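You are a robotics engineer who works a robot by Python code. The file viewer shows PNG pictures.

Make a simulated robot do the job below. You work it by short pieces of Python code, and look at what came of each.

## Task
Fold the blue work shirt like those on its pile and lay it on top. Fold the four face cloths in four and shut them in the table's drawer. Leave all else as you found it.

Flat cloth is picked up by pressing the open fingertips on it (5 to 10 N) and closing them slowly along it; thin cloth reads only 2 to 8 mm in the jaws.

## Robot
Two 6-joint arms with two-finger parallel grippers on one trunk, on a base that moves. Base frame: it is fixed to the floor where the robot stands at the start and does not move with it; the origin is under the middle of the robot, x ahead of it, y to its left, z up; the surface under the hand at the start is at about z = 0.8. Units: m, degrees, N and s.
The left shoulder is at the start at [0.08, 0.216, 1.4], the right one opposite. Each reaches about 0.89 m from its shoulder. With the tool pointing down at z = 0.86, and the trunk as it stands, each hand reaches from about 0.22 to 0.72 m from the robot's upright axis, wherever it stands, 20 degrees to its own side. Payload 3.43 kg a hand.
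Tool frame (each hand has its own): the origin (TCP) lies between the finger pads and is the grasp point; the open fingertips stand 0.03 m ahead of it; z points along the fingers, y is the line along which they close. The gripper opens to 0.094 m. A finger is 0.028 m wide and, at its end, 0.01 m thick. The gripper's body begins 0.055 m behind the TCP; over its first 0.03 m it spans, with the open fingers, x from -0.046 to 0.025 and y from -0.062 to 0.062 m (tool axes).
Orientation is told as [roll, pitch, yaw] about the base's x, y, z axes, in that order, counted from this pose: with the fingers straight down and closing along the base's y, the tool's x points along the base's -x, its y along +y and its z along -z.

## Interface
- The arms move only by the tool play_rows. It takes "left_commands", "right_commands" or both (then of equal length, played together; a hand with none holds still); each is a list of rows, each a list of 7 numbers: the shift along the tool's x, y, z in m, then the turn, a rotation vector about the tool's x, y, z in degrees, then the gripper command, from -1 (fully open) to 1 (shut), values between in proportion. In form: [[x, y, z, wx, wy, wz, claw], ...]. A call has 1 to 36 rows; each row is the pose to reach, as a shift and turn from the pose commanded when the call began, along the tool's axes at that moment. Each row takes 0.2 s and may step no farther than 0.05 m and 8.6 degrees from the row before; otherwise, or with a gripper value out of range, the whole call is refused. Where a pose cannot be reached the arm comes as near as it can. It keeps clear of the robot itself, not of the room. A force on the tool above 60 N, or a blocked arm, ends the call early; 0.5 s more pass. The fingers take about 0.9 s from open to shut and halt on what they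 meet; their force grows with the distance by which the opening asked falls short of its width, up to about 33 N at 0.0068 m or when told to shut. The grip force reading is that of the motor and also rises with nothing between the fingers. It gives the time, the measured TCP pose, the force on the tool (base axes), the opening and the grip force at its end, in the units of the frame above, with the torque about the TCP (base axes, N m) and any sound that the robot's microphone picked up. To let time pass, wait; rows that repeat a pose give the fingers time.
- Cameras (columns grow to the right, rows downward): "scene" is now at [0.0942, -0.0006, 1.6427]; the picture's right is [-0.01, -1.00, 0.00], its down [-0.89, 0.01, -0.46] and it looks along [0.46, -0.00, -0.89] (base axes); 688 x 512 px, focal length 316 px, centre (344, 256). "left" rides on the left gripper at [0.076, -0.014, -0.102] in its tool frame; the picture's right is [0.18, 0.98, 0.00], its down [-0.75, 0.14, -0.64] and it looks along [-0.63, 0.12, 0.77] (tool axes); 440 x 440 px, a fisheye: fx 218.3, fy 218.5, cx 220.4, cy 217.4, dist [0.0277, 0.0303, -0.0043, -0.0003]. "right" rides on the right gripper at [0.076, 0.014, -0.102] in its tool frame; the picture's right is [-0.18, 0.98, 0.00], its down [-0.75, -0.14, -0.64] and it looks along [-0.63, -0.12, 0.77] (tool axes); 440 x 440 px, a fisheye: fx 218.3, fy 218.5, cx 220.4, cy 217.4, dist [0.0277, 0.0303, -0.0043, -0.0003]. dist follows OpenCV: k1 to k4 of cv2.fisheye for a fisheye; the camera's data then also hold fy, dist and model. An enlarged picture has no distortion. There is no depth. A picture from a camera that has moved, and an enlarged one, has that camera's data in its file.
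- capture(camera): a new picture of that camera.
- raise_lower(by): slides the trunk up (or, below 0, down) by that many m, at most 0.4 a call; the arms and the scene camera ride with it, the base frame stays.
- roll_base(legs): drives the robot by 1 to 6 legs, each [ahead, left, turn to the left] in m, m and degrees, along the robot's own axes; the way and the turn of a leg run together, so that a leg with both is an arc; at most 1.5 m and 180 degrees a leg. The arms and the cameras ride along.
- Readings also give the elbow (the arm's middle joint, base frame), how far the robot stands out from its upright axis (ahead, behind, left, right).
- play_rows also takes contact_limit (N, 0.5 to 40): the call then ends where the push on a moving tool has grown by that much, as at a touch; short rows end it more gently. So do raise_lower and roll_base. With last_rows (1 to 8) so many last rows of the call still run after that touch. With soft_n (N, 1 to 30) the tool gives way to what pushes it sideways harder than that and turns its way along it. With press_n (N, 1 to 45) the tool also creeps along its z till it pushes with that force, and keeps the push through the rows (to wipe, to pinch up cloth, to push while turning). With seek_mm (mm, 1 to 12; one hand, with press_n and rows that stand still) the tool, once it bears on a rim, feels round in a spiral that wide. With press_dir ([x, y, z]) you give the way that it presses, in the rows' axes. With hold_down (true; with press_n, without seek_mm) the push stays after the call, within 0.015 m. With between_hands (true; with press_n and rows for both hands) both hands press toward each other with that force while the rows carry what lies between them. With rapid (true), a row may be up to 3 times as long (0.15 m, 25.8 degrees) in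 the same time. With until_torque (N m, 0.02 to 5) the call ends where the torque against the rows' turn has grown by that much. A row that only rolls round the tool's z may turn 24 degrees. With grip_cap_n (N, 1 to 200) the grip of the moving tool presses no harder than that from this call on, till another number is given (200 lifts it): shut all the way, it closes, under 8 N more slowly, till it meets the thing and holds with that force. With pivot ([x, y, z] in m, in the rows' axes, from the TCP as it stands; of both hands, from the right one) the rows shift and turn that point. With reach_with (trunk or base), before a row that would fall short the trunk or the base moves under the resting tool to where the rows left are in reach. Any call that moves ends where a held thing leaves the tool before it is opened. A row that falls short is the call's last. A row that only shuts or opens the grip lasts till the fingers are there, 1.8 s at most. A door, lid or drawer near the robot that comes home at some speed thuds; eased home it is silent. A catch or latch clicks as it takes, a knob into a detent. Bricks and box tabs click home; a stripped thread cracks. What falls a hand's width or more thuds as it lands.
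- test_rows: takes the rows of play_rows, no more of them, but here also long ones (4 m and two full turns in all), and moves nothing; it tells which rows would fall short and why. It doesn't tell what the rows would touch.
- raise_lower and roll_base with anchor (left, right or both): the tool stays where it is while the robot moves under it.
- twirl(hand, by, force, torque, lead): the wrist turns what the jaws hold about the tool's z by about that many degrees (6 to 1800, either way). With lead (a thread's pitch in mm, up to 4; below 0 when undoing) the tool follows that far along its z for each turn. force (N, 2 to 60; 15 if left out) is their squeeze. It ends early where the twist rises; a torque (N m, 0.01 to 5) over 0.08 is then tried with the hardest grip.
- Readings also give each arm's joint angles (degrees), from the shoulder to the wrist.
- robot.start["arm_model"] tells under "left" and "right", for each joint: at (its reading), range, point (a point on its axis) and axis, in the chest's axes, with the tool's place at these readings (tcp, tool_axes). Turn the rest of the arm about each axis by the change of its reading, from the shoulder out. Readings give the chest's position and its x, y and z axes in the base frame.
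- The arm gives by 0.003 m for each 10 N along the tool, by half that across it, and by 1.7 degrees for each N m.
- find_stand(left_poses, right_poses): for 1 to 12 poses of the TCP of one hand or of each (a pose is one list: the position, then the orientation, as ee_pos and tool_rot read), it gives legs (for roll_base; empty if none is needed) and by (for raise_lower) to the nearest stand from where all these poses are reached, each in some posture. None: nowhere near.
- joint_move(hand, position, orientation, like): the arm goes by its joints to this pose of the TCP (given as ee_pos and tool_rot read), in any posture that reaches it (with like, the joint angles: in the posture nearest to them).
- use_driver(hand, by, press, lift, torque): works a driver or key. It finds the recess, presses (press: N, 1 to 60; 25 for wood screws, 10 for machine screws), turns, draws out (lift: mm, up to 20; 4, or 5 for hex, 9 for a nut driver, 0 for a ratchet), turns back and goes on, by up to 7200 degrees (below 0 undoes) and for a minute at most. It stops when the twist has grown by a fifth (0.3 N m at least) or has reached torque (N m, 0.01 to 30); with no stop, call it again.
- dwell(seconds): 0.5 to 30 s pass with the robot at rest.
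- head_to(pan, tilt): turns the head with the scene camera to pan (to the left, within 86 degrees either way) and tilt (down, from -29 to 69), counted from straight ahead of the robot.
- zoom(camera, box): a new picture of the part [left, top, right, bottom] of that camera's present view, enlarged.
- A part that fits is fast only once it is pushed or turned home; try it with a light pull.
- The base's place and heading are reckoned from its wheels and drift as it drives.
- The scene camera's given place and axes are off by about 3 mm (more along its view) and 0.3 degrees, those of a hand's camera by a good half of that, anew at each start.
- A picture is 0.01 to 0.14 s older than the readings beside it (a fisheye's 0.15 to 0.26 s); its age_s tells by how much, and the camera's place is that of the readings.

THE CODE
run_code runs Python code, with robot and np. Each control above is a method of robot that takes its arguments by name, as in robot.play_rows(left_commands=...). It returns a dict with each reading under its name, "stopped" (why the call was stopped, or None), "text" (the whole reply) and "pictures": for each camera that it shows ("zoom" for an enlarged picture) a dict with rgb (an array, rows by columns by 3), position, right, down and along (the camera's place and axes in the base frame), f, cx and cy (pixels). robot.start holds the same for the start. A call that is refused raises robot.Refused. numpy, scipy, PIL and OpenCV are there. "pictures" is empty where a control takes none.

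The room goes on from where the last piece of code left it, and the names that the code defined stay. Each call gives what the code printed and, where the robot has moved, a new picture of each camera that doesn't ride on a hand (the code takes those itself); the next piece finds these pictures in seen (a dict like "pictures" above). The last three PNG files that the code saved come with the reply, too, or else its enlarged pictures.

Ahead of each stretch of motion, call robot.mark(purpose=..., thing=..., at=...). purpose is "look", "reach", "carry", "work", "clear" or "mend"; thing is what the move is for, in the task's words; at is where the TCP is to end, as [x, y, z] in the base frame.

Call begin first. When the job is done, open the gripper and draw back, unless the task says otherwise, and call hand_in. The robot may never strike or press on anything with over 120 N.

Request:
begin()

```text
The code runs in /workdir/runs/start0.
t: 0.0
left_ee_pos: [0.5495, 0.2277, 0.9722]
left_tool_rot: [0.0, 0.0, 0.1]
left_ft_force: [0.0, 0.0, 0.0]
left_moment: [0.0, 0.0, 0.0]
left_grip_width: 0.094
left_grasp_force: 0.0
left_joint angles: [1.5, 21.3, 0.0, 93.9, 0.1, -115.2, -1.4]
left_elbow: [0.246, 0.22, 1.076]
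right_ee_pos: [0.5941, -0.2313, 0.9759]
right_tool_rot: [0.0, 0.0, -0.1]
right_ft_force: [0.0, 0.0, 0.0]
right_moment: [0.0, 0.0, 0.0]
right_grip_width: 0.094
right_grasp_force: 0.0
right_joint angles: [1.8, 28.5, 0.0, 83.1, 0.0, -111.6, -1.7]
right_elbow: [0.285, -0.222, 1.099]
trunk travel left (down, up): [-0.731, 0.109]
robot x, y, heading: [0.0009, -0.0001, 0.1]
stands out: [0.64, 0.33, 0.3, 0.3]
chest position: [0.0004, 0.0, 1.3999]
chest axes: [[1.0, 0.0, -0.0003], [0.0, 1.0, 0.0], [0.0003, 0.0, 1.0]]
head pan, tilt: [-0.5, 62.5]
at 0 s; pictures: scene
```

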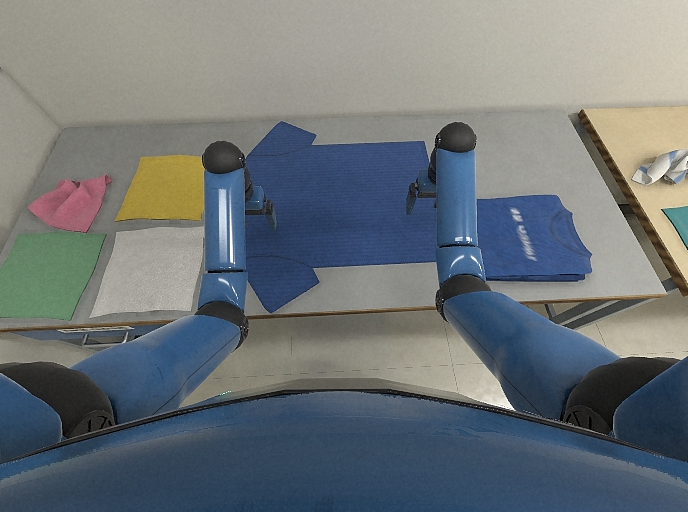

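```python
import numpy as np, cv2
from PIL import Image
print(robot.start.keys())
print(robot.start['text'] if 'text' in robot.start else '')
print(robot.start['arm_model'])
p=robot.start['pictures']['scene']
print({k:v for k,v in p.items() if k!='rgb'})
def save(rgb,name): Image.fromarray(rgb).save(name)
z1=robot.zoom(camera='scene',box=[0,120,240,360]); 
z2=robot.zoom(camera='scene',box=[200,100,480,330]); 
z3=robot.zoom(camera='scene',box=[450,170,620,310]); 
print(z1['text'])
print({k:v for k,v in z1['pictures']['zoom'].items() if k!='rgb'}, z1['pictures']['zoom']['rgb'].shape)
```

```text
dict_keys(['stopped', 'text', 't', 'left_ee_pos', 'left_tool_rot', 'left_ft_force', 'left_moment', 'left_grip_width', 'left_grasp_force', 'left_joint angles', 'left_elbow', 'right_ee_pos', 'right_tool_rot', 'right_ft_force', 'right_moment', 'right_grip_width', 'right_grasp_force', 'right_joint angles', 'right_elbow', 'trunk travel left (down, up)', 'robot x, y, heading', 'stands out', 'chest position', 'chest axes', 'head pan, tilt', 'pictures', 'arm_model'])
t: 0.0
left_ee_pos: [0.5495, 0.2277, 0.9722]
left_tool_rot: [0.0, 0.0, 0.1]
left_ft_force: [0.0, 0.0, 0.0]
left_moment: [0.0, 0.0, 0.0]
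left_grip_width: 0.094
left_grasp_force: 0.0
left_joint angles: [1.5, 21.3, 0.0, 93.9, 0.1, -115.2, -1.4]
left_elbow: [0.246, 0.22, 1.076]
right_ee_pos: [0.5941, -0.2313, 0.9759]
right_tool_rot: [0.0, 0.0, -0.1]
right_ft_force: [0.0, 0.0, 0.0]
right_moment: [0.0, 0.0, 0.0]
right_grip_width: 0.094
right_grasp_force: 0.0
right_joint angles: [1.8, 28.5, 0.0, 83.1, 0.0, -111.6, -1.7]
right_elbow: [0.285, -0.222, 1.099]
trunk travel left (down, up): [-0.731, 0.109]
robot x, y, heading: [0.0009, -0.0001, 0.1]
stands out: [0.64, 0.33, 0.3, 0.3]
chest position: [0.0004, 0.0, 1.3999]
chest axes: [[1.0, 0.0, -0.0003], [0.0, 1.0, 0.0], [0.0003, 0.0, 1.0]]
head pan, tilt: [-0.5, 62.5]
{'left': {'at': [1.49, 21.3, 0.0, 93.88, 0.06, -115.15, -1.41], 'range': [[-107.0, 107.0], [-66.0, 124.0], [0.0, 0.0], [2.0, 147.0], [-164.0, 164.0], [-115.0, 115.0], [-172.0, 172.0]], 'point': [[0.0796, 0.2156, 0.1021], [0.0796, 0.2156, 0.0002], [0.1191, 0.2167, -0.1011], [0.2458, 0.22, -0.3239], [0.3535, 0.2228, -0.3142], [0.5488, 0.2278, -0.2222], [0.5489, 0.2278, -0.2922]], 'axis': [[-0.0003, 0.0, 1.0], [0.026, -0.9997, 0.0], [0.0, 0.0, 0.0], [0.026, -0.9997, 0.0], [-0.9045, -0.0235, -0.4258], [0.0256, -0.9997, 0.0009], [-0.0009, 0.0009, 1.0]], 'slides': [False, False, False, False, False, False, False], 'tcp': [0.549, 0.2277, -0.4272], 'tool_axes': [[-1.0, -0.001, -0.0009], [-0.001, 1.0, -0.0009], [0.0009, -0.0009, -1.0]]}, 'right': {'at': [1.75, 28.46, 0.0, 83.08, 0.01, -111.57, -1.67], 'range': [[-107.0, 107.0], [-66.0, 124.0], [0.0, 0.0], [2.0, 147.0], [-164.0, 164.0], [-115.0, 115.0], [-172.0, 172.0]], 'point': [[0.0796, -0.2156, 0.1021], [0.0796, -0.2156, 0.0002], [0.1314, -0.2172, -0.0953], [0.2848, -0.2219, -0.3007], [0.3929, -0.2252, -0.2978], [0.5937, -0.2314, -0.2185], [0.5936, -0.2314,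 -0.2885]], 'axis': [[0.0003, 0.0, -1.0], [-0.0306, -0.9995, 0.0], [0.0, 0.0, 0.0], [-0.0306, -0.9995, 0.0], [0.9296, -0.0285, 0.3674], [-0.0305, -0.9995, -0.0002], [-0.0003, 0.0002, -1.0]], 'slides': [False, False, False, False, False, False, False], 'tcp': [0.5936, -0.2313, -0.4235], 'tool_axes': [[-1.0, 0.0013, 0.0003], [0.0013, 1.0, 0.0002], [-0.0003, 0.0002, -1.0]]}}
{'position': array([ 9.4200e-02, -6.0000e-04,  1.6427e+00]), 'right': array([-0.0095, -1.    ,  0.    ]), 'down': array([-0.887 ,  0.0084, -0.4617]), 'along': array([ 0.4616, -0.0044, -0.8871]), 'f': 315.8, 'cx': 344.0, 'cy': 256.0, 'age_s': 0.112}
2.13 times; it has an f, cx and cy of its own
{'position': array([ 9.4200e-02, -6.0000e-04,  1.6427e+00]), 'right': array([-0.0095, -1.    ,  0.    ]), 'down': array([-0.887 ,  0.0084, -0.4617]), 'along': array([ 0.4616, -0.0044, -0.8871]), 'f': 673.8, 'cx': 733.9, 'cy': 290.1, 'age_s': 0.112} (512, 688, 3)
at 0 s; pictures: 002_zoom.png, 003_zoom.png, 004_zoom.png
```

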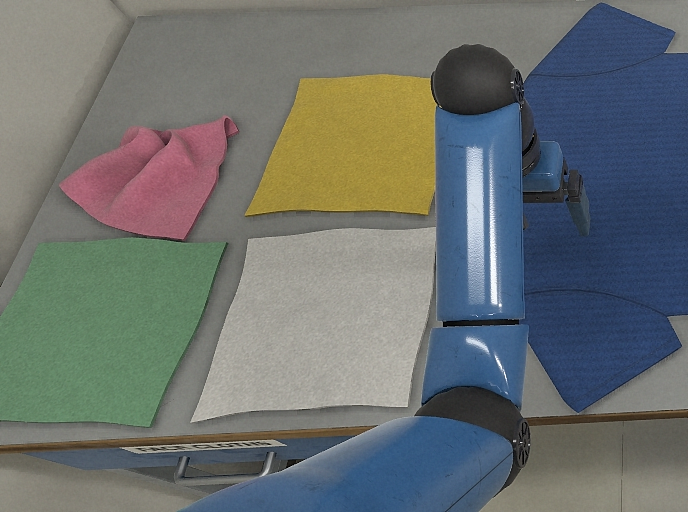

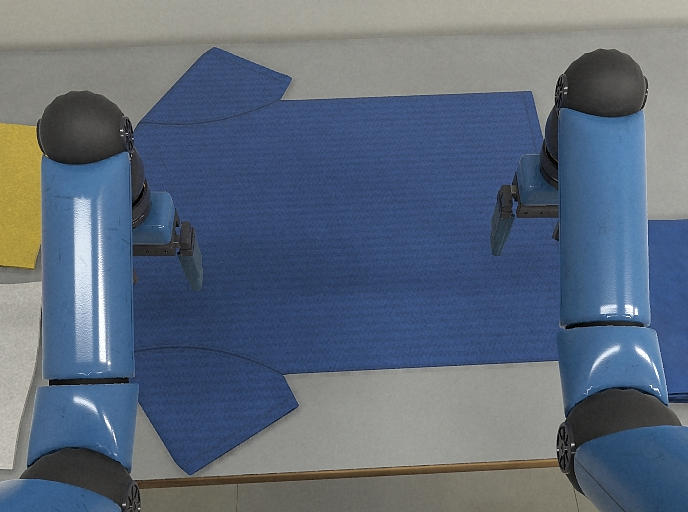

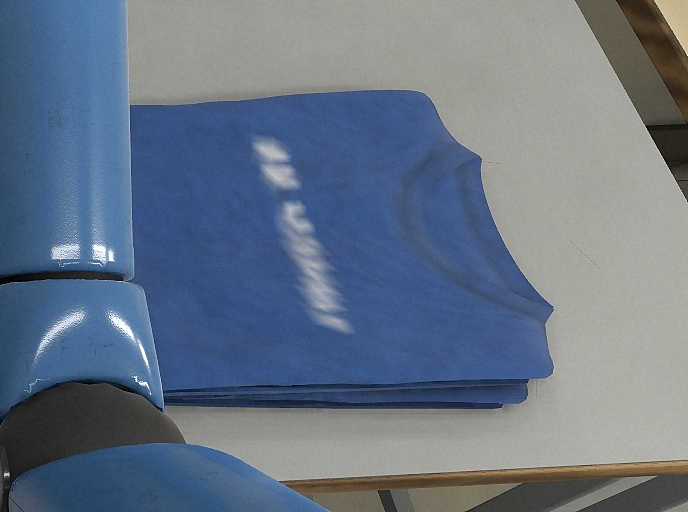

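```python
L=robot.capture(camera='left'); R=robot.capture(camera='right')
print(L['text']); 
for n,r in (('left',L),('right',R)):
    p=r['pictures'][n]; print({k:v for k,v in p.items() if k!='rgb'})
    save(cv2.resize(p['rgb'],None,fx=2,fy=2,interpolation=cv2.INTER_CUBIC),n+'.png')
```

```text
taken
{'position': array([0.4733, 0.2132, 1.0743]), 'right': array([-1.848e-01,  9.828e-01, -6.000e-04]), 'down': array([0.7529, 0.1421, 0.6425]), 'along': array([ 0.6316,  0.1183, -0.7663]), 'f': 218.3, 'cx': 220.4, 'cy': 217.4, 'fy': 218.5, 'dist': array([ 0.0277,  0.0303, -0.0043, -0.0003]), 'model': 'fisheye', 'age_s': 0.224}
{'position': array([ 0.5185, -0.2171,  1.0773]), 'right': array([1.859e-01, 9.826e-01, 5.000e-04]), 'down': array([ 0.7536, -0.1429,  0.6416]), 'along': array([ 0.6305, -0.1189, -0.767 ]), 'f': 218.3, 'cx': 220.4, 'cy': 217.4, 'fy': 218.5, 'dist': array([ 0.0277,  0.0303, -0.0043, -0.0003]), 'model': 'fisheye', 'age_s': 0.204}
at 0 s; pictures: left.png, right.png
```

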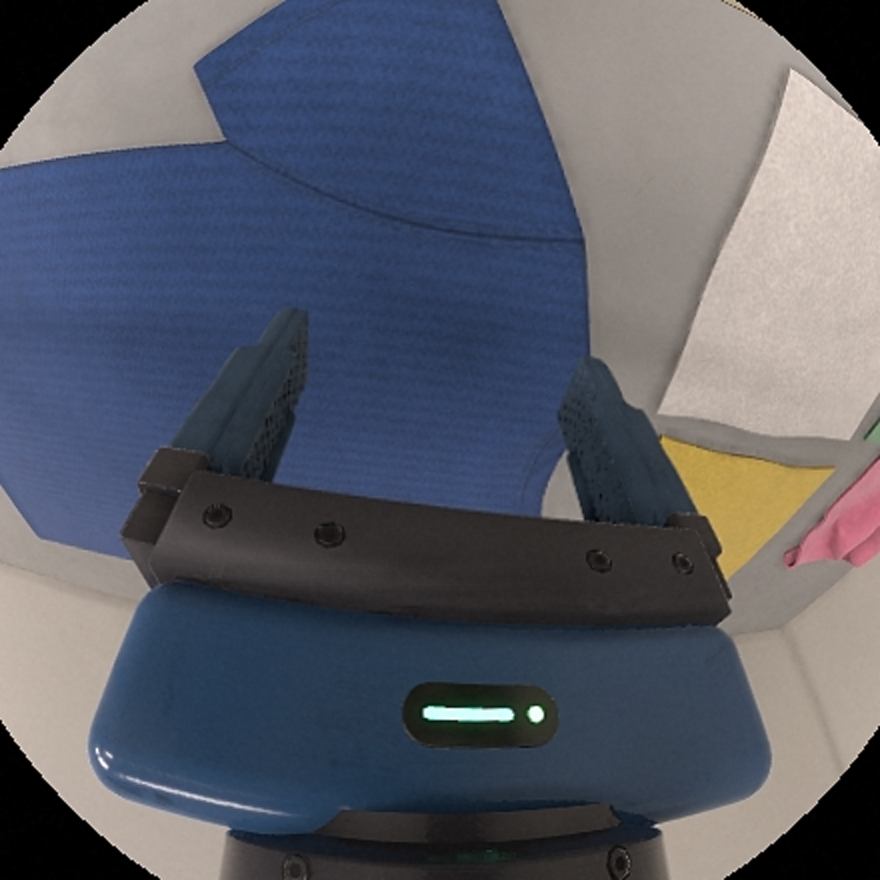

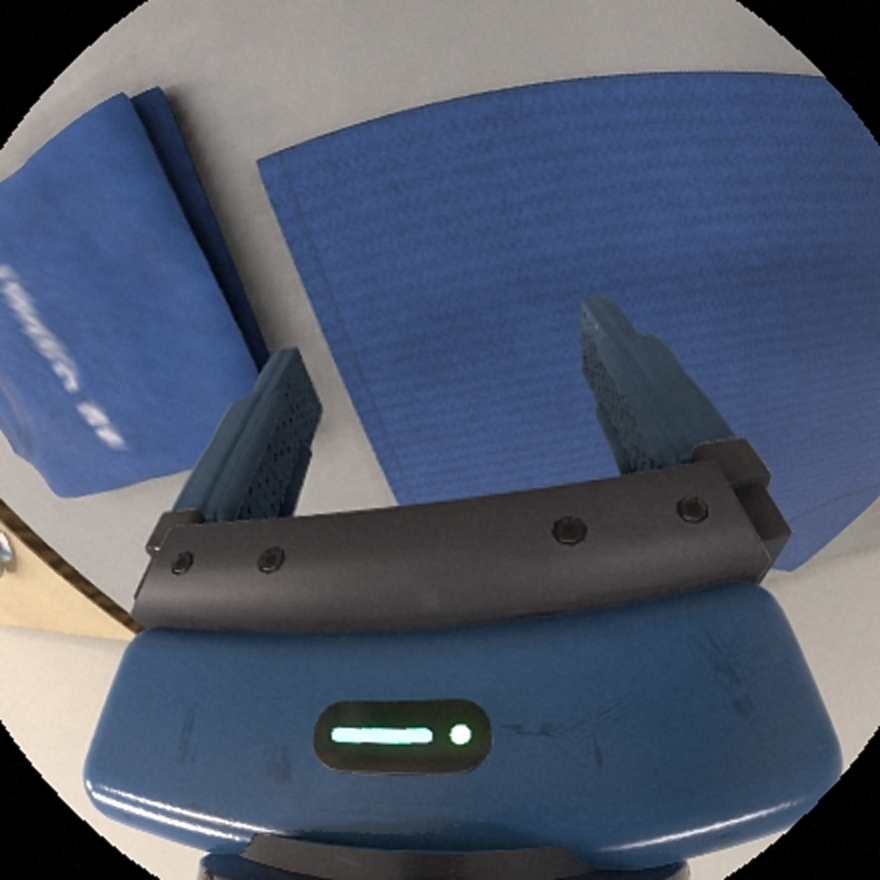

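```python
from scipy.spatial.transform import Rotation as Rot
def project(p,P):
    P=np.asarray(P,float); d=P-p['position']
    x=d@p['right']; y=d@p['down']; z=d@p['along']
    if p.get('model')=='fisheye':
        r=np.hypot(x,y); th=np.arctan2(r,z); k=p['dist']
        td=th*(1+k[0]*th**2+k[1]*th**4+k[2]*th**6+k[3]*th**8)
        s=td/np.maximum(r,1e-9)
        u=p['cx']+p['f']*x*s; v=p['cy']+p['fy']*y*s
        bad=th>1.5
    else:
        u=p['cx']+p['f']*x/z; v=p['cy']+p['f']*y/z; bad=z<=0
    u=np.where(bad,-1e4,u); v=np.where(bad,-1e4,v)
    return np.stack([u,v],-1)
def ray(p,u,v):
    if p.get('model')=='fisheye':
        a=(u-p['cx'])/p['f']; b=(v-p['cy'])/p['fy']; td=np.hypot(a,b); th=td; k=p['dist']
        for i in range(30):
            f=th*(1+k[0]*th**2+k[1]*th**4+k[2]*th**6+k[3]*th**8)-td
            df=1+3*k[0]*th**2+5*k[1]*th**4+7*k[2]*th**6+9*k[3]*th**8
            th-=f/df
        s=np.sin(th)/max(td,1e-9); d=a*s*p['right']+b*s*p['down']+np.cos(th)*p['along']
    else:
        d=(u-p['cx'])/p['f']*p['right']+(v-p['cy'])/p['f']*p['down']+p['along']
    return d/np.linalg.norm(d)
def onz(p,u,v,z):
    d=ray(p,u,v); return p['position']+d*(z-p['position'][2])/d[2]
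def tri(*obs):
    A=np.zeros((3,3)); b=np.zeros(3)
    for p,u,v in obs:
        d=ray(p,u,v); M=np.eye(3)-np.outer(d,d); A+=M; b+=M@p['position']
    X=np.linalg.solve(A,b)
    return X,[np.round(project(p,X)-[u,v],1) for p,u,v in obs]
def ortho(p,z,xr,yr,s=1000,grid=0.05,name=None,gain=1.0,pts=None):
    xs=np.arange(xr[1],xr[0],-1/s); ys=np.arange(yr[1],yr[0],-1/s)
    X,Y=np.meshgrid(xs,ys,indexing='ij')
    uv=project(p,np.stack([X,Y,np.full_like(X,z)],-1)).astype(np.float32)
    im=cv2.remap(p['rgb'],uv[...,0]-0.5*0,uv[...,1]-0.5*0,cv2.INTER_CUBIC)
    im=np.clip(im.astype(float)*gain,0,255).astype(np.uint8).copy()
    if grid:
        ov=im.copy()
        for x in np.arange(np.ceil(xr[0]/grid)*grid,xr[1],grid):
            r=int(round((xr[1]-x)*s)); cv2.line(ov,(0,r),(im.shape[1],r),(255,255,255),1)
        for y in np.arange(np.ceil(yr[0]/grid)*grid,yr[1],grid):
            c=int(round((yr[1]-y)*s)); cv2.line(ov,(c,0),(c,im.shape[0]),(255,255,255),1)
        im=cv2.addWeighted(im,0.8,ov,0.2,0)
        for x in np.arange(np.ceil(xr[0]/grid)*grid,xr[1],grid):
            r=int(round((xr[1]-x)*s)); cv2.putText(im,'%.2f'%x,(2,r-2),0,0.4,(255,40,40),1)
        for y in np.arange(np.ceil(yr[0]/grid)*grid,yr[1],grid):
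            c=int(round((yr[1]-y)*s)); cv2.putText(im,'%.2f'%y,(c-16,12),0,0.4,(255,40,40),1)
    if pts is not None:
        for q in pts:
            cv2.circle(im,(int(round((yr[1]-q[1])*s)),int(round((xr[1]-q[0])*s))),4,(255,255,0),1)
    if name: save(im,name)
    return im
S0=robot.start['pictures']['scene']; L0=L['pictures']['left']; R0=R['pictures']['right']
Z1=z1['pictures']['zoom'];Z2=z2['pictures']['zoom'];Z3=z3['pictures']['zoom']
print(tri((Z2,299,405),(L0,195/2,67/2)))
print(tri((Z2,284,374),(L0,227/2,140/2)))
print(tri((Z1,408,406),(L0,790/2,68/2)))
print(tri((Z2,531,91),(R0,780/2,572/2)))
ortho(S0,0.8,(0.25,1.15),(-1.0,1.1),s=700,grid=0.1,name='o.png')
ortho(L0,0.8,(0.25,0.9),(-0.3,0.7),s=1000,name='oL.png')
ortho(R0,0.8,(0.25,0.9),(-0.8,0.2),s=1000,name='oR.png');
```

```text
(array([0.44996606, 0.06481807, 0.80123884]), [array([ 0.8, -0.9]), array([ 0.9, -1. ])])
(array([0.49478957, 0.08644939, 0.79953808]), [array([ 0.4, -0.5]), array([ 0.5, -0.6])])
(array([0.36646769, 0.41594544, 0.80105325]), [array([1.5, 0.7]), array([1.2, 1. ])])
(array([ 0.6352666 , -0.17365779,  1.07754205]), [array([-21.1,  50.2]), array([-29. , 110.5])])
at 0 s; pictures: o.png, oL.png, oR.png
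```

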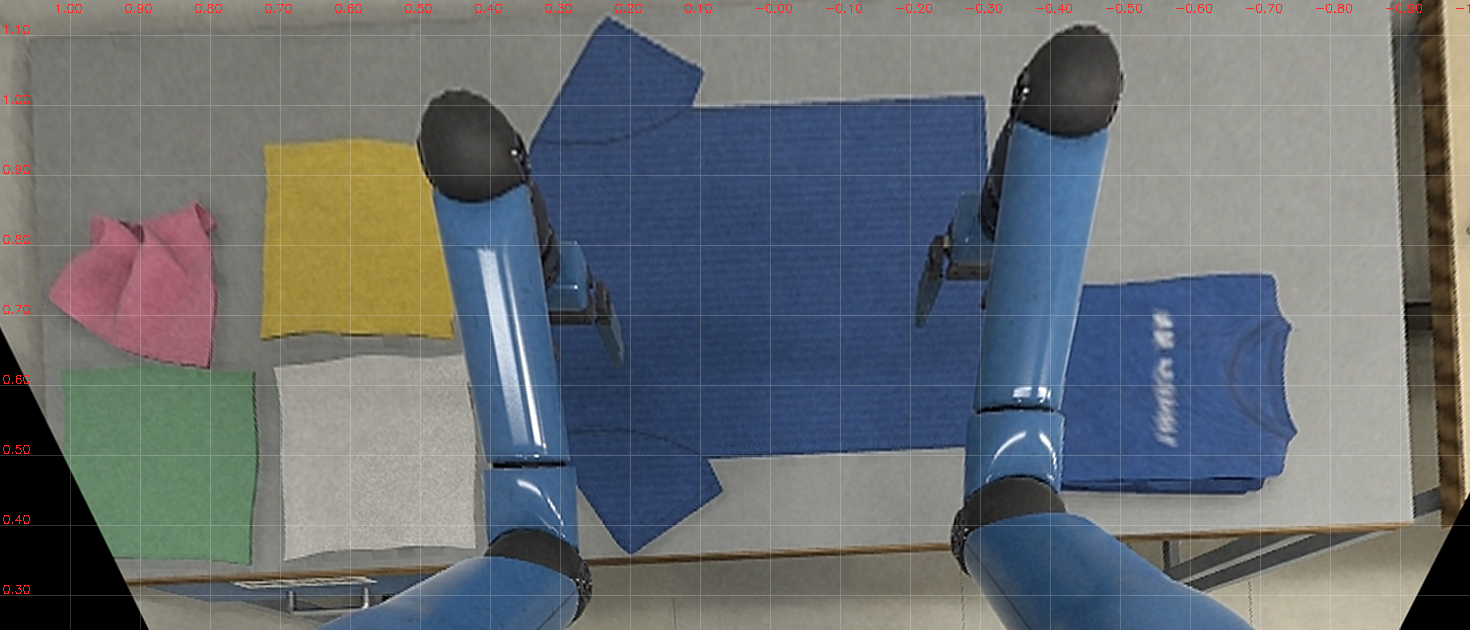

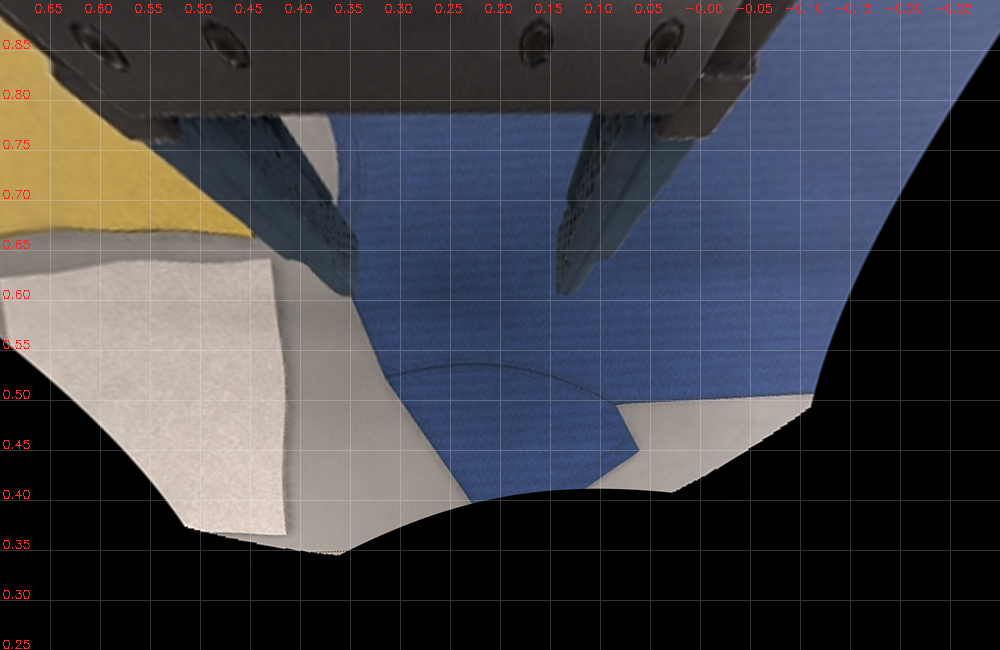

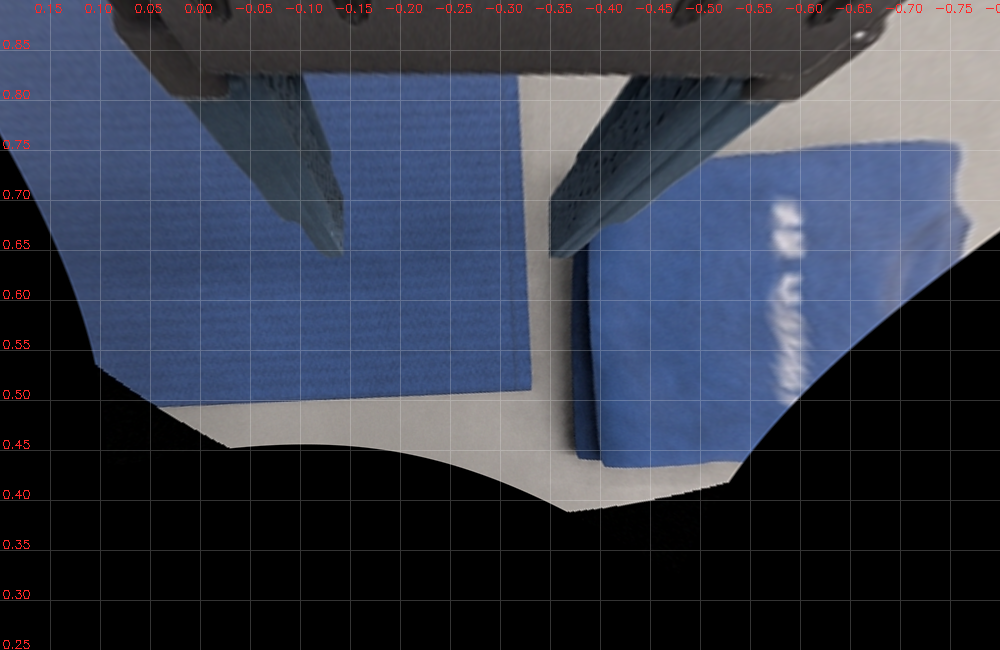

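```python
za=robot.zoom(camera='scene',box=[510,225,620,305])['pictures']['zoom']
zb=robot.zoom(camera='right',box=[0,20,170,190])['pictures']['zoom']
zc=robot.zoom(camera='scene',box=[180,290,540,430])['pictures']['zoom']
zd=robot.zoom(camera='scene',box=[15,160,125,245])['pictures']['zoom']
g=lambda im,gm=0.7:(255*(im/255.)**gm).astype(np.uint8)
save(np.hstack([g(za['rgb']),cv2.resize(g(zb['rgb']),(512,512))]),'a.png'); save(zc['rgb'],'b.png'); save(zd['rgb'],'c.png')
```

```text
at 0 s; pictures: a.png, b.png, c.png
```

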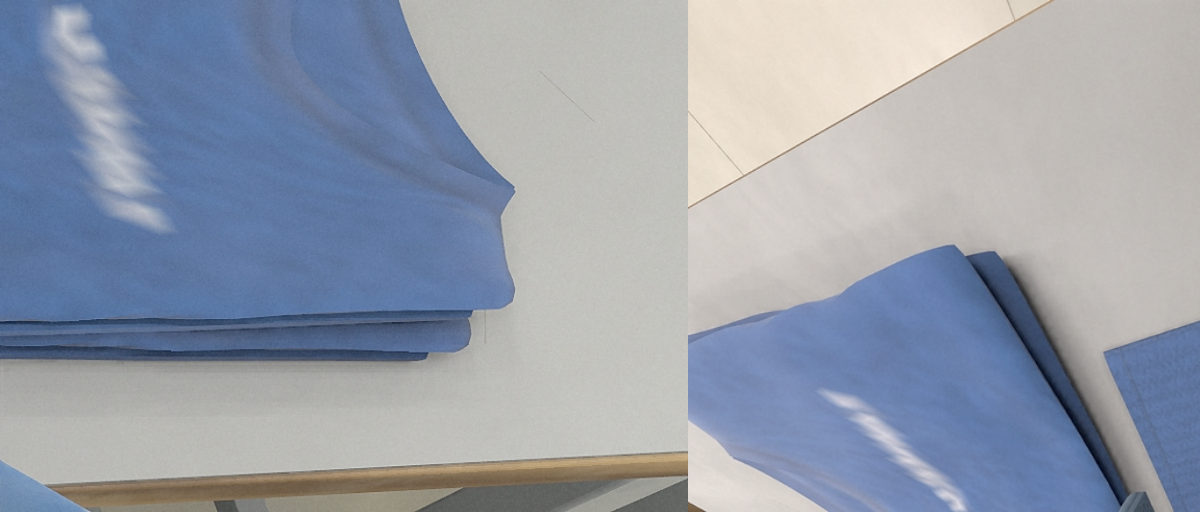

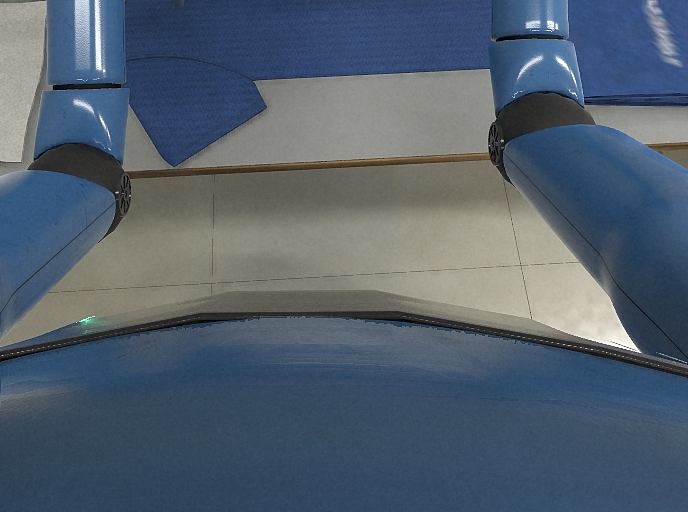

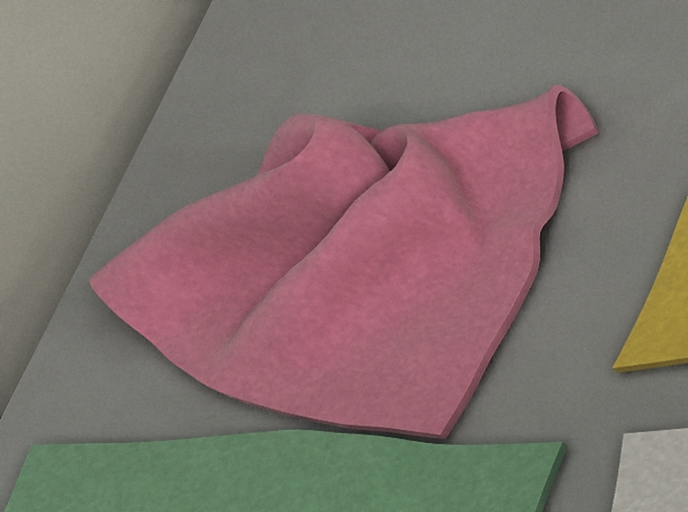

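```python
print(zb['rgb'].shape)
k=zb['rgb'].shape[0]/512
print('text near end',tri((za,150,222),(zb,(828-688)*k,394*k)))
print('text far end',tri((Z3,266,139),(R0,115/2,445/2)))
print('far shoulder',tri((Z3,424,93),(R0,64/2,497/2)))
# scene ortho at pile top height
for z in (0.825,):
    a=ortho(Z3,z,(0.35,0.85),(-0.85,-0.3),s=1200,gain=1.4); b=ortho(R0,z,(0.35,0.85),(-0.85,-0.3),s=1200,gain=1.2)
    save(np.hstack([a,b]),'a.png')
pts={'far sleeve top':(Z2,214,47),'far sleeve bot':(Z2,292,78),'far armpit':(Z2,281,100),'far hem':(Z2,531,91),'far shoulder':(Z2,139,124),
'near sleeve top':(Z2,190,475),'near sleeve bot':(Z2,299,405),'near armpit':(Z2,284,374),'near hem':(R0,258/2,161/2),'near shoulder':(L0,584/2,240/2),'neck near':(L0,590/2,355/2),
'table edge1':(Z2,140,481),'table edge2':(Z2,556,460),'table far':(Z2,300,42)}
for n,(p,u,v) in pts.items(): print(n,np.round(onz(p,u,v,0.802),3))
```

```text
(440, 440, 3)
text near end (array([ 0.49520587, -0.54528797,  0.84119656]), [array([ 0.9, -0.8]), array([ 0.2, -0.5])])
text far end (array([ 0.67163605, -0.53148599,  0.84289692]), [array([-0.2,  1.5]), array([0. , 0.7])])
far shoulder (array([ 0.73503728, -0.69669069,  0.82564169]), [array([ 0.1, -0.8]), array([-0.1, -0.4])])
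far sleeve top [1.121 0.23  0.802]
far sleeve bot [1.044 0.093 0.802]
far armpit [0.993 0.109 0.802]
far hem [ 1.009 -0.306  0.802]
far shoulder [0.941 0.337 0.802]
near sleeve top [0.356 0.198 0.802]
near sleeve bot [0.448 0.066 0.802]
near armpit [0.493 0.087 0.802]
near hem [ 0.512 -0.328  0.802]
near shoulder [0.522 0.315 0.802]
neck near [0.602 0.349 0.802]
table edge1 [0.349 0.258 0.802]
table edge2 [ 0.371 -0.256  0.802]
table far [1.132 0.082 0.802]
at 0 s; pictures: a.png
```

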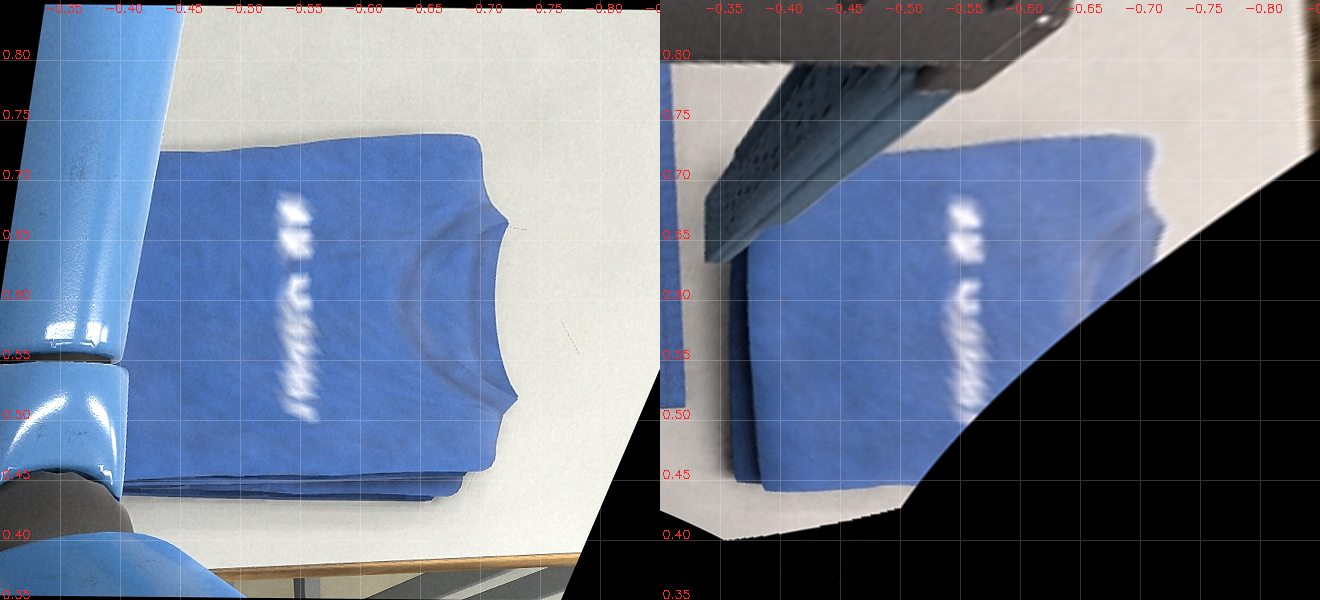

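```python
from scipy.interpolate import PchipInterpolator, CubicSpline
RD=np.diag([-1.,1,-1])
def RR(rpy): return Rot.from_euler('xyz',rpy,degrees=True).as_matrix()@RD
def rpy_of(R): return Rot.from_matrix(R@RD).as_euler('xyz',degrees=True)
def ori(yaw=0,tilt=0,toward=0):
    # yaw about the vertical, then fingers leaned by tilt so that they point toward azimuth 'toward'
    a=np.radians(toward); ax=np.array([np.sin(a),-np.cos(a),0])
    return Rot.from_rotvec(ax*np.radians(tilt)).as_matrix()@RR([0,0,yaw])
ST=dict(robot.start); GW={'left':0.094,'right':0.094}
def upd(r):
    for k,v in r.items():
        if k not in('pictures',): ST[k]=v
    return r
def pose(h): return np.array(ST[h+'_ee_pos'],float),RR(ST[h+'_tool_rot'])
def claw(w): return float(np.clip(1-w/0.047,-1,1))
def brief(r=None):
    r=r or ST
    print('t',r['t'],'stopped',r.get('stopped'),'base',r.get('robot x, y, heading'),'chest z',r['chest position'][2])
    for h in('left','right'):
        print(' ',h,r[h+'_ee_pos'],r[h+'_tool_rot'],'F',r[h+'_ft_force'],'w',r[h+'_grip_width'],'gf',r[h+'_grasp_force'],'elb',r[h+'_elbow'],'q',r[h+'_joint angles'])
    ex=[l for l in r['text'].split('\n') if not l.startswith(('t:','left_','right_','trunk travel','robot x','stands out','chest','head pan'))]
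    if ex: print('  >',' | '.join(ex))
def asR(o): 
    o=np.asarray(o,float); return o if o.shape==(3,3) else RR(o)
def plan(wps,v=0.2,w=36,ease=True,start=None,nmin=2):
    # wps: {hand:[(pos,ori,opening),...]}, same count; None keeps the value
    hs=list(wps); K=len(wps[hs[0]]); D={}
    for h in hs:
        p0,R0_=(start[h][:2] if start else pose(h)); P=[p0]; Rs=[R0_]; G=[start[h][2] if start else GW[h]]
        for (p,o,g_) in wps[h]:
            P.append(P[-1] if p is None else np.array(p,float)); Rs.append(Rs[-1] if o is None else asR(o)); G.append(G[-1] if g_ is None else g_)
        D[h]=(np.array(P),Rs,np.array(G))
    vs=np.broadcast_to(v,(K,))
    T=[0]
    for i in range(K):
        t=0.05
        for h in hs:
            P,Rs,G=D[h]
            t=max(t,np.linalg.norm(P[i+1]-P[i])/vs[i],np.degrees(Rot.from_matrix(Rs[i].T@Rs[i+1]).magnitude())/w,abs(G[i+1]-G[i])/0.1)
        T.append(T[-1]+t)
    T=np.array(T); ta=min(0.4,T[-1]) if ease else 0
    n=max(nmin,int(np.ceil((T[-1]+ta)/0.2)))
    while True:
        tt=np.arange(1,n+1)/n*(T[-1]+ta)
        if ta>0: s=np.where(tt<ta,tt**2/(2*ta),np.where(tt>T[-1],T[-1]-(T[-1]+ta-tt)**2/(2*ta),tt-ta/2))
        else: s=tt
        s=np.clip(s,0,T[-1]); out={}; ok=True
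        for h in hs:
            P,Rs,G=D[h]; Rm=Rs[len(Rs)//2]
            rv=np.array([Rot.from_matrix(Rm.T@R_).as_rotvec() for R_ in Rs])
            pp=PchipInterpolator(T,P)(s); rr=[Rm@Rot.from_rotvec(x).as_matrix() for x in PchipInterpolator(T,rv)(s)]; gg=np.interp(s,T,G)
            out[h]=list(zip(pp,rr,gg)); prev=(P[0],Rs[0])
            for p,R_,_ in out[h]:
                if np.linalg.norm(p-prev[0])>0.0495 or np.degrees(Rot.from_matrix(prev[1].T@R_).magnitude())>8.5: ok=False
                prev=(p,R_)
        if ok: return out
        n+=1
def torows(h,tr):
    p0,R0_=pose(h)
    return [[*map(float,R0_.T@(p-p0)),*map(float,np.degrees(Rot.from_matrix(R0_.T@R_).as_rotvec())),claw(g_)] for p,R_,g_ in tr]
def play(tr,quiet=False,**kw):
    n=len(next(iter(tr.values()))); nc=int(np.ceil(n/36)); m=int(np.ceil(n/nc))
    for i in range(0,n,m):
        r=upd(robot.play_rows(**{h+'_commands':torows(h,t[i:i+m]) for h,t in tr.items()},**kw))
        for h,t in tr.items(): GW[h]=t[i:i+m][-1][2]
        if r['stopped']: break
    if not quiet or r['stopped']: brief(r)
    return r
def test(tr):
    n=len(next(iter(tr.values()))); idx=np.unique(np.linspace(0,n-1,min(n,36)).round().astype(int))
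    r=robot.test_rows(**{h+'_commands':torows(h,[t[i] for i in idx]) for h,t in tr.items()}); print(r['text']); return r
def go(left=None,right=None,v=0.2,w=36,ease=True,quiet=False,**kw):
    wps={h:x for h,x in(('left',left),('right',right)) if x}
    return play(plan(wps,v,w,ease),quiet,**kw)
# own arm model (analytic): returns joints, elbow, wrist and margins
AM=robot.start['arm_model']
LU,LF,LT=0.364,0.3196,0.205
def ik(h,p,R_,base=None,cz=None):
    b=base if base is not None else ST['robot x, y, heading']; cz=cz if cz is not None else ST['chest position'][2]
    B=Rot.from_euler('z',b[2],degrees=True).as_matrix(); o=np.array([b[0],b[1],cz])
    S=o+B@np.array([0.0796,0.2156 if h=='left' else -0.2156,0])
    W=np.array(p)-LT*R_[:,2]; d=W-S; rr=np.hypot(d[0],d[1]); Ld=np.linalg.norm(d)
    yaw=(np.degrees(np.arctan2(d[1],d[0]))-b[2]+180)%360-180; e=np.array([d[0],d[1],0])/rr
    Lc=min(Ld,LU+LF-1e-4); a=np.arccos(np.clip((LU**2+Lc**2-LF**2)/(2*LU*Lc),-1,1)); el=np.arctan2(d[2],rr)-a
    E=S+LU*(np.cos(el)*e+np.sin(el)*np.array([0,0,1])); f=(W-E)/np.linalg.norm(W-E)
    flex=np.degrees(np.arccos(np.clip(f@(E-S)/LU,-1,1)))
    wr=np.degrees(np.arccos(np.clip(f@R_[:,2],-1,1)))
    return dict(S=S,E=E,W=W,yaw=yaw,reach=Ld,flex=flex,wrist=wr,sh=np.degrees(el)+90)
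def chk(tr,base=None,cz=None):
    for h,t in tr.items():
        I=[ik(h,p,R_,base,cz) for p,R_,_ in t]
        print(h,'n',len(t),'reach max %.3f (0.68)'%max(i['reach'] for i in I),'flex max %.0f (147)'%max(i['flex'] for i in I),'wrist max %.0f (115)'%max(i['wrist'] for i in I),'yaw %.0f..%.0f'%(min(i['yaw'] for i in I),max(i['yaw'] for i in I)),'elbow z min %.2f'%min(i['E'][2] for i in I))
for h in('left','right'): print({k:np.round(v,3) for k,v in ik(h,*pose(h)).items()})
O=np.array([0.7605,-0.317,0]); U=np.array([0.999,0.045,0]); V=np.array([-0.045,0.999,0]); Zv=np.array([0,0,1.])
def sh(u,v,z,O_=None): return (O if O_ is None else O_)+u*U+v*V+z*Zv
gl=sh(-0.338,0.524,0.838); gr=sh(-0.232,0.040,0.838)
print(gl,gr)
tr=plan({'left':[(gl+[0.01,0,0.05],[0,0,-80],0.048),(gl,[0,0,-87.4],0.048)],'right':[(gr+[0.005,0.005,0.05],[0,0,2],0.05),(gr,[0,0,2.6],0.05)]},v=[0.2,0.1])
chk(tr); test(tr);
```

```text
{'S': array([0.08 , 0.216, 1.4  ]), 'E': array([0.246, 0.22 , 1.076]), 'W': array([0.55 , 0.228, 1.177]), 'yaw': np.float64(1.372), 'reach': np.float64(0.52), 'flex': np.float64(81.245), 'wrist': np.float64(108.436), 'sh': np.float64(27.191)}
{'S': array([ 0.081, -0.216,  1.4  ]), 'E': array([ 0.285, -0.222,  1.099]), 'W': array([ 0.594, -0.231,  1.181]), 'yaw': np.float64(-1.857), 'reach': np.float64(0.558), 'flex': np.float64(70.683), 'wrist': np.float64(104.879), 'sh': np.float64(34.197)}
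[0.399258 0.191266 0.838   ] [ 0.526932 -0.28748   0.838   ]
left n 18 reach max 0.516 (0.68) flex max 99 (147) wrist max 111 (115) yaw -4..1 elbow z min 1.04
right n 18 reach max 0.576 (0.68) flex max 77 (147) wrist max 106 (115) yaw -9..-2 elbow z min 1.06
left hand would fall short: row 2, 3, 4, 5, 6, 7 (row 2: joint 5 at its end (1 is at the shoulder); short by 0.007 m and 3.0 degrees; another posture of the arm reaches the last pose; with reach_with the robot looks for a place from which the rows are in reach)
at 0 s; pictures: scene
```

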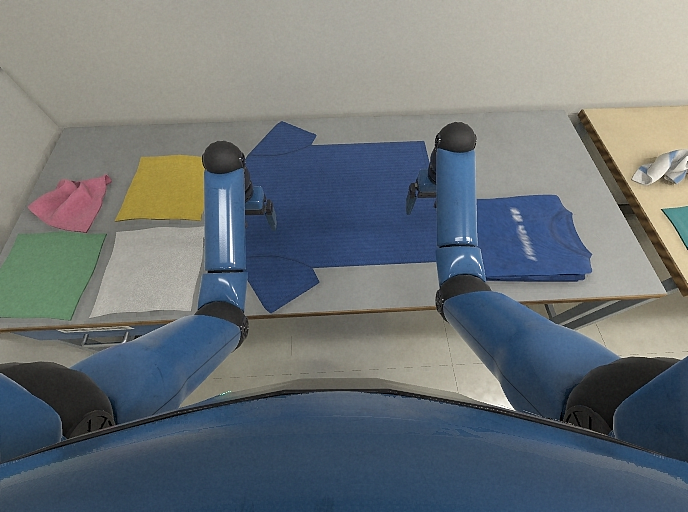

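```python
def ik(h,p,R_,base=None,cz=None):
    b=base if base is not None else ST['robot x, y, heading']; cz=cz if cz is not None else ST['chest position'][2]
    B=Rot.from_euler('z',b[2],degrees=True).as_matrix(); o=np.array([b[0],b[1],cz])
    S=o+B@np.array([0.0796,0.2156 if h=='left' else -0.2156,0])
    W=np.array(p)-LT*R_[:,2]; d=W-S; rr=np.hypot(d[0],d[1]); Ld=np.linalg.norm(d)
    yaw=(np.degrees(np.arctan2(d[1],d[0]))-b[2]+180)%360-180; e=np.array([d[0],d[1],0])/rr
    Lc=min(Ld,LU+LF-1e-4); a=np.arccos(np.clip((LU**2+Lc**2-LF**2)/(2*LU*Lc),-1,1)); el=np.arctan2(d[2],rr)-a
    E=S+LU*(np.cos(el)*e+np.sin(el)*Zv); f=(W-E)/np.linalg.norm(W-E)
    flex=np.degrees(np.arccos(np.clip(f@(E-S)/LU,-1,1)))+12.6
    fe=np.arctan2(f[2],f@e)+np.radians(6.7); fa=np.cos(fe)*e+np.sin(fe)*Zv; dn=np.sin(fe)*e-np.cos(fe)*Zv; lf=np.cross(Zv,e)
    z=R_[:,2]; wr=np.degrees(np.arccos(np.clip(fa@z,-1,1))); roll=np.degrees(np.arctan2(z@lf,z@dn))
    ax=np.cross(fa,z); ax/=np.linalg.norm(ax)+1e-12
    q7=np.degrees(np.arctan2(np.cross(ax,R_[:,1])@(-z),ax@R_[:,1]))
    return dict(S=S,E=E,W=W,yaw=yaw,reach=Ld,flex=flex,wrist=wr,sh=np.degrees(el)+84.1,roll=roll,q7=q7)
def chk(tr,base=None,cz=None):
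    for h,t in tr.items():
        I=[ik(h,p,R_,base,cz) for p,R_,_ in t]; mx=lambda k:max(i[k] for i in I); mn=lambda k:min(i[k] for i in I)
        print(h,'n',len(t),'reach %.3f/.68'%mx('reach'),'flex %.0f/147'%mx('flex'),'wrist %.0f/115'%mx('wrist'),'yaw %.0f..%.0f'%(mn('yaw'),mx('yaw')),'roll %.0f..%.0f'%(mn('roll'),mx('roll')),'q7 %.0f..%.0f'%(mn('q7'),mx('q7')),'elbow z %.2f'%min(i['E'][2] for i in I))
for h in('left','right'): print({k:np.round(v,2) for k,v in ik(h,*pose(h)).items()})
trA=plan({'left':[([0.47,0.21,0.92],ori(-45,8),0.06),(gl+[0.005,0,0.03],ori(-83,2),0.048),(gl,ori(-87.4),0.048)],
 'right':[([0.56,-0.26,0.92],ori(1),0.065),(gr+[0.003,0.003,0.03],ori(2.4),0.05),(gr,ori(2.6),0.05)]},v=[0.2,0.2,0.08],w=41)
chk(trA); test(trA);
```

```text
{'S': array([0.08, 0.22, 1.4 ]), 'E': array([0.25, 0.22, 1.08]), 'W': array([0.55, 0.23, 1.18]), 'yaw': np.float64(1.37), 'reach': np.float64(0.52), 'flex': np.float64(93.84), 'wrist': np.float64(115.14), 'sh': np.float64(21.29), 'roll': np.float64(0.0), 'q7': np.float64(-1.37)}
{'S': array([ 0.08, -0.22,  1.4 ]), 'E': array([ 0.29, -0.22,  1.1 ]), 'W': array([ 0.59, -0.23,  1.18]), 'yaw': np.float64(-1.86), 'reach': np.float64(0.56), 'flex': np.float64(83.28), 'wrist': np.float64(111.58), 'sh': np.float64(28.3), 'roll': np.float64(0.0), 'q7': np.float64(1.66)}
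left n 17 reach 0.517/.68 flex 111/147 wrist 115/115 yaw -5..1 roll -0..1 q7 -83..-3 elbow z 1.04
right n 17 reach 0.576/.68 flex 85/147 wrist 111/115 yaw -9..-2 roll 0..0 q7 2..12 elbow z 1.06
every row is in reach
at 0 s; pictures: scene
```

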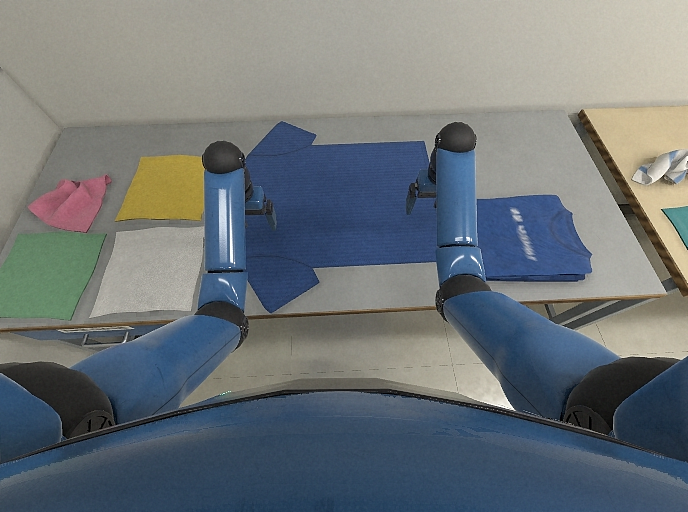

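```python
robot.mark(purpose='reach',thing='blue work shirt: near sleeve and near hem corner',at=list(map(float,gl)))
play(trA)
def cap(c): return robot.capture(camera=c)['pictures'][c]
def hands(name='h.png',gm=0.8):
    a=cap('left'); b=cap('right')
    save(cv2.resize(g(np.hstack([a['rgb'],b['rgb']]),gm),None,fx=1.6,fy=1.6,interpolation=cv2.INTER_CUBIC),name); return a,b
La,Ra=hands()
```

```text
t 3.9 stopped None base [0.0009, -0.0001, 0.1] chest z 1.3999
  left [0.3988, 0.1911, 0.8384] [0.1, -0.1, -87.5] F [0.3, -0.2, 1.1] w 0.0491 gf 0.0 elb [0.08, 0.216, 1.036] q [-4.3, -5.9, 0.0, 104.0, 0.1, -97.9, -83.2]
  right [0.5267, -0.2878, 0.8383] [0.2, -0.1, 2.5] F [0.0, 0.3, -0.2] w 0.0499 gf 0.0 elb [0.211, -0.237, 1.061] q [9.3, 15.6, 0.0, 77.9, 0.2, -93.5, -11.8]
  > left joints allow a turn about the tool's z of: [90.0, -250.0] | right joints allow a turn about the tool's z of: [180.0, -160.0]
at 4 s; pictures: scene, h.png
```

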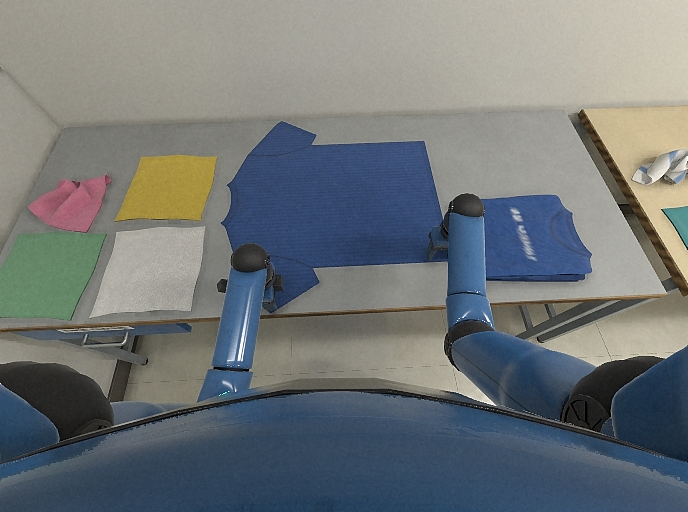

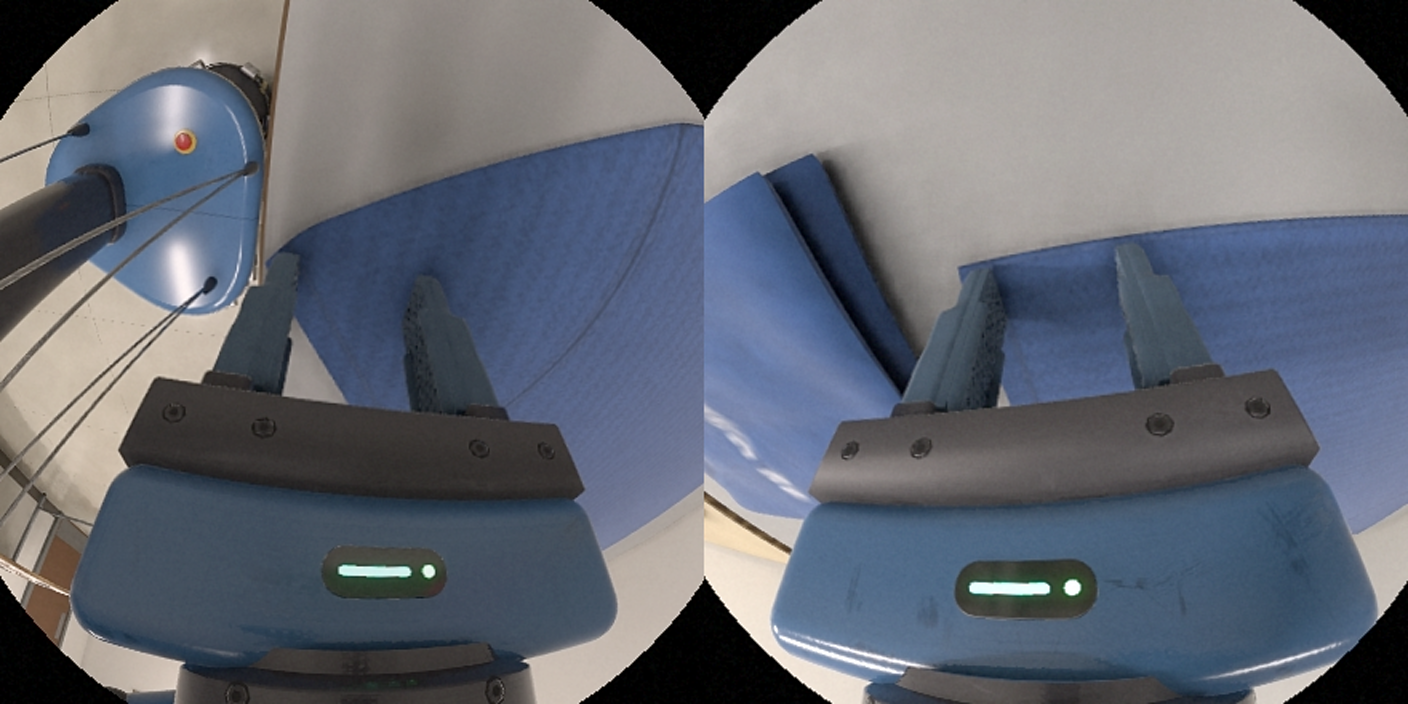

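```python
S1=seen['scene']
def pinch(hs,F=7,npre=4,ncl=8,quiet=False,**kw):
    cmds={}
    for h in hs:
        w0=GW[h]; ws=[w0]*npre+list(np.linspace(w0,0,ncl+1)[1:])+[0]
        cmds[h+'_commands']=[[0,0,0,0,0,0,claw(w)] for w in ws]; GW[h]=0.0
    r=upd(robot.play_rows(**cmds,press_n=F,**kw))
    if not quiet: brief(r)
    return r
robot.mark(purpose='work',thing='blue work shirt: pinch near sleeve and hem',at=[0.399,0.191,0.83])
pinch(['left','right'])
Lb,Rb=hands()
```

```text
t 14.1 stopped None base [0.0009, -0.0001, 0.1] chest z 1.4
  left [0.3994, 0.1907, 0.8324] [0.3, -0.1, -87.6] F [0.7, 0.0, 8.0] w 0.0035 gf 33.3 elb [0.08, 0.216, 1.036] q [-4.5, -5.8, 0.0, 102.7, 0.0, -96.6, -83.2]
  right [0.5272, -0.2876, 0.8321] [0.0, -0.2, 2.6] F [0.0, 0.8, 7.1] w 0.0059 gf 6.2 elb [0.213, -0.237, 1.062] q [9.2, 15.8, 0.0, 76.4, 0.0, -92.1, -11.7]
  > left joints allow a turn about the tool's z of: [90.0, -250.0] | right joints allow a turn about the tool's z of: [180.0, -160.0]
at 14 s; pictures: scene, h.png
```

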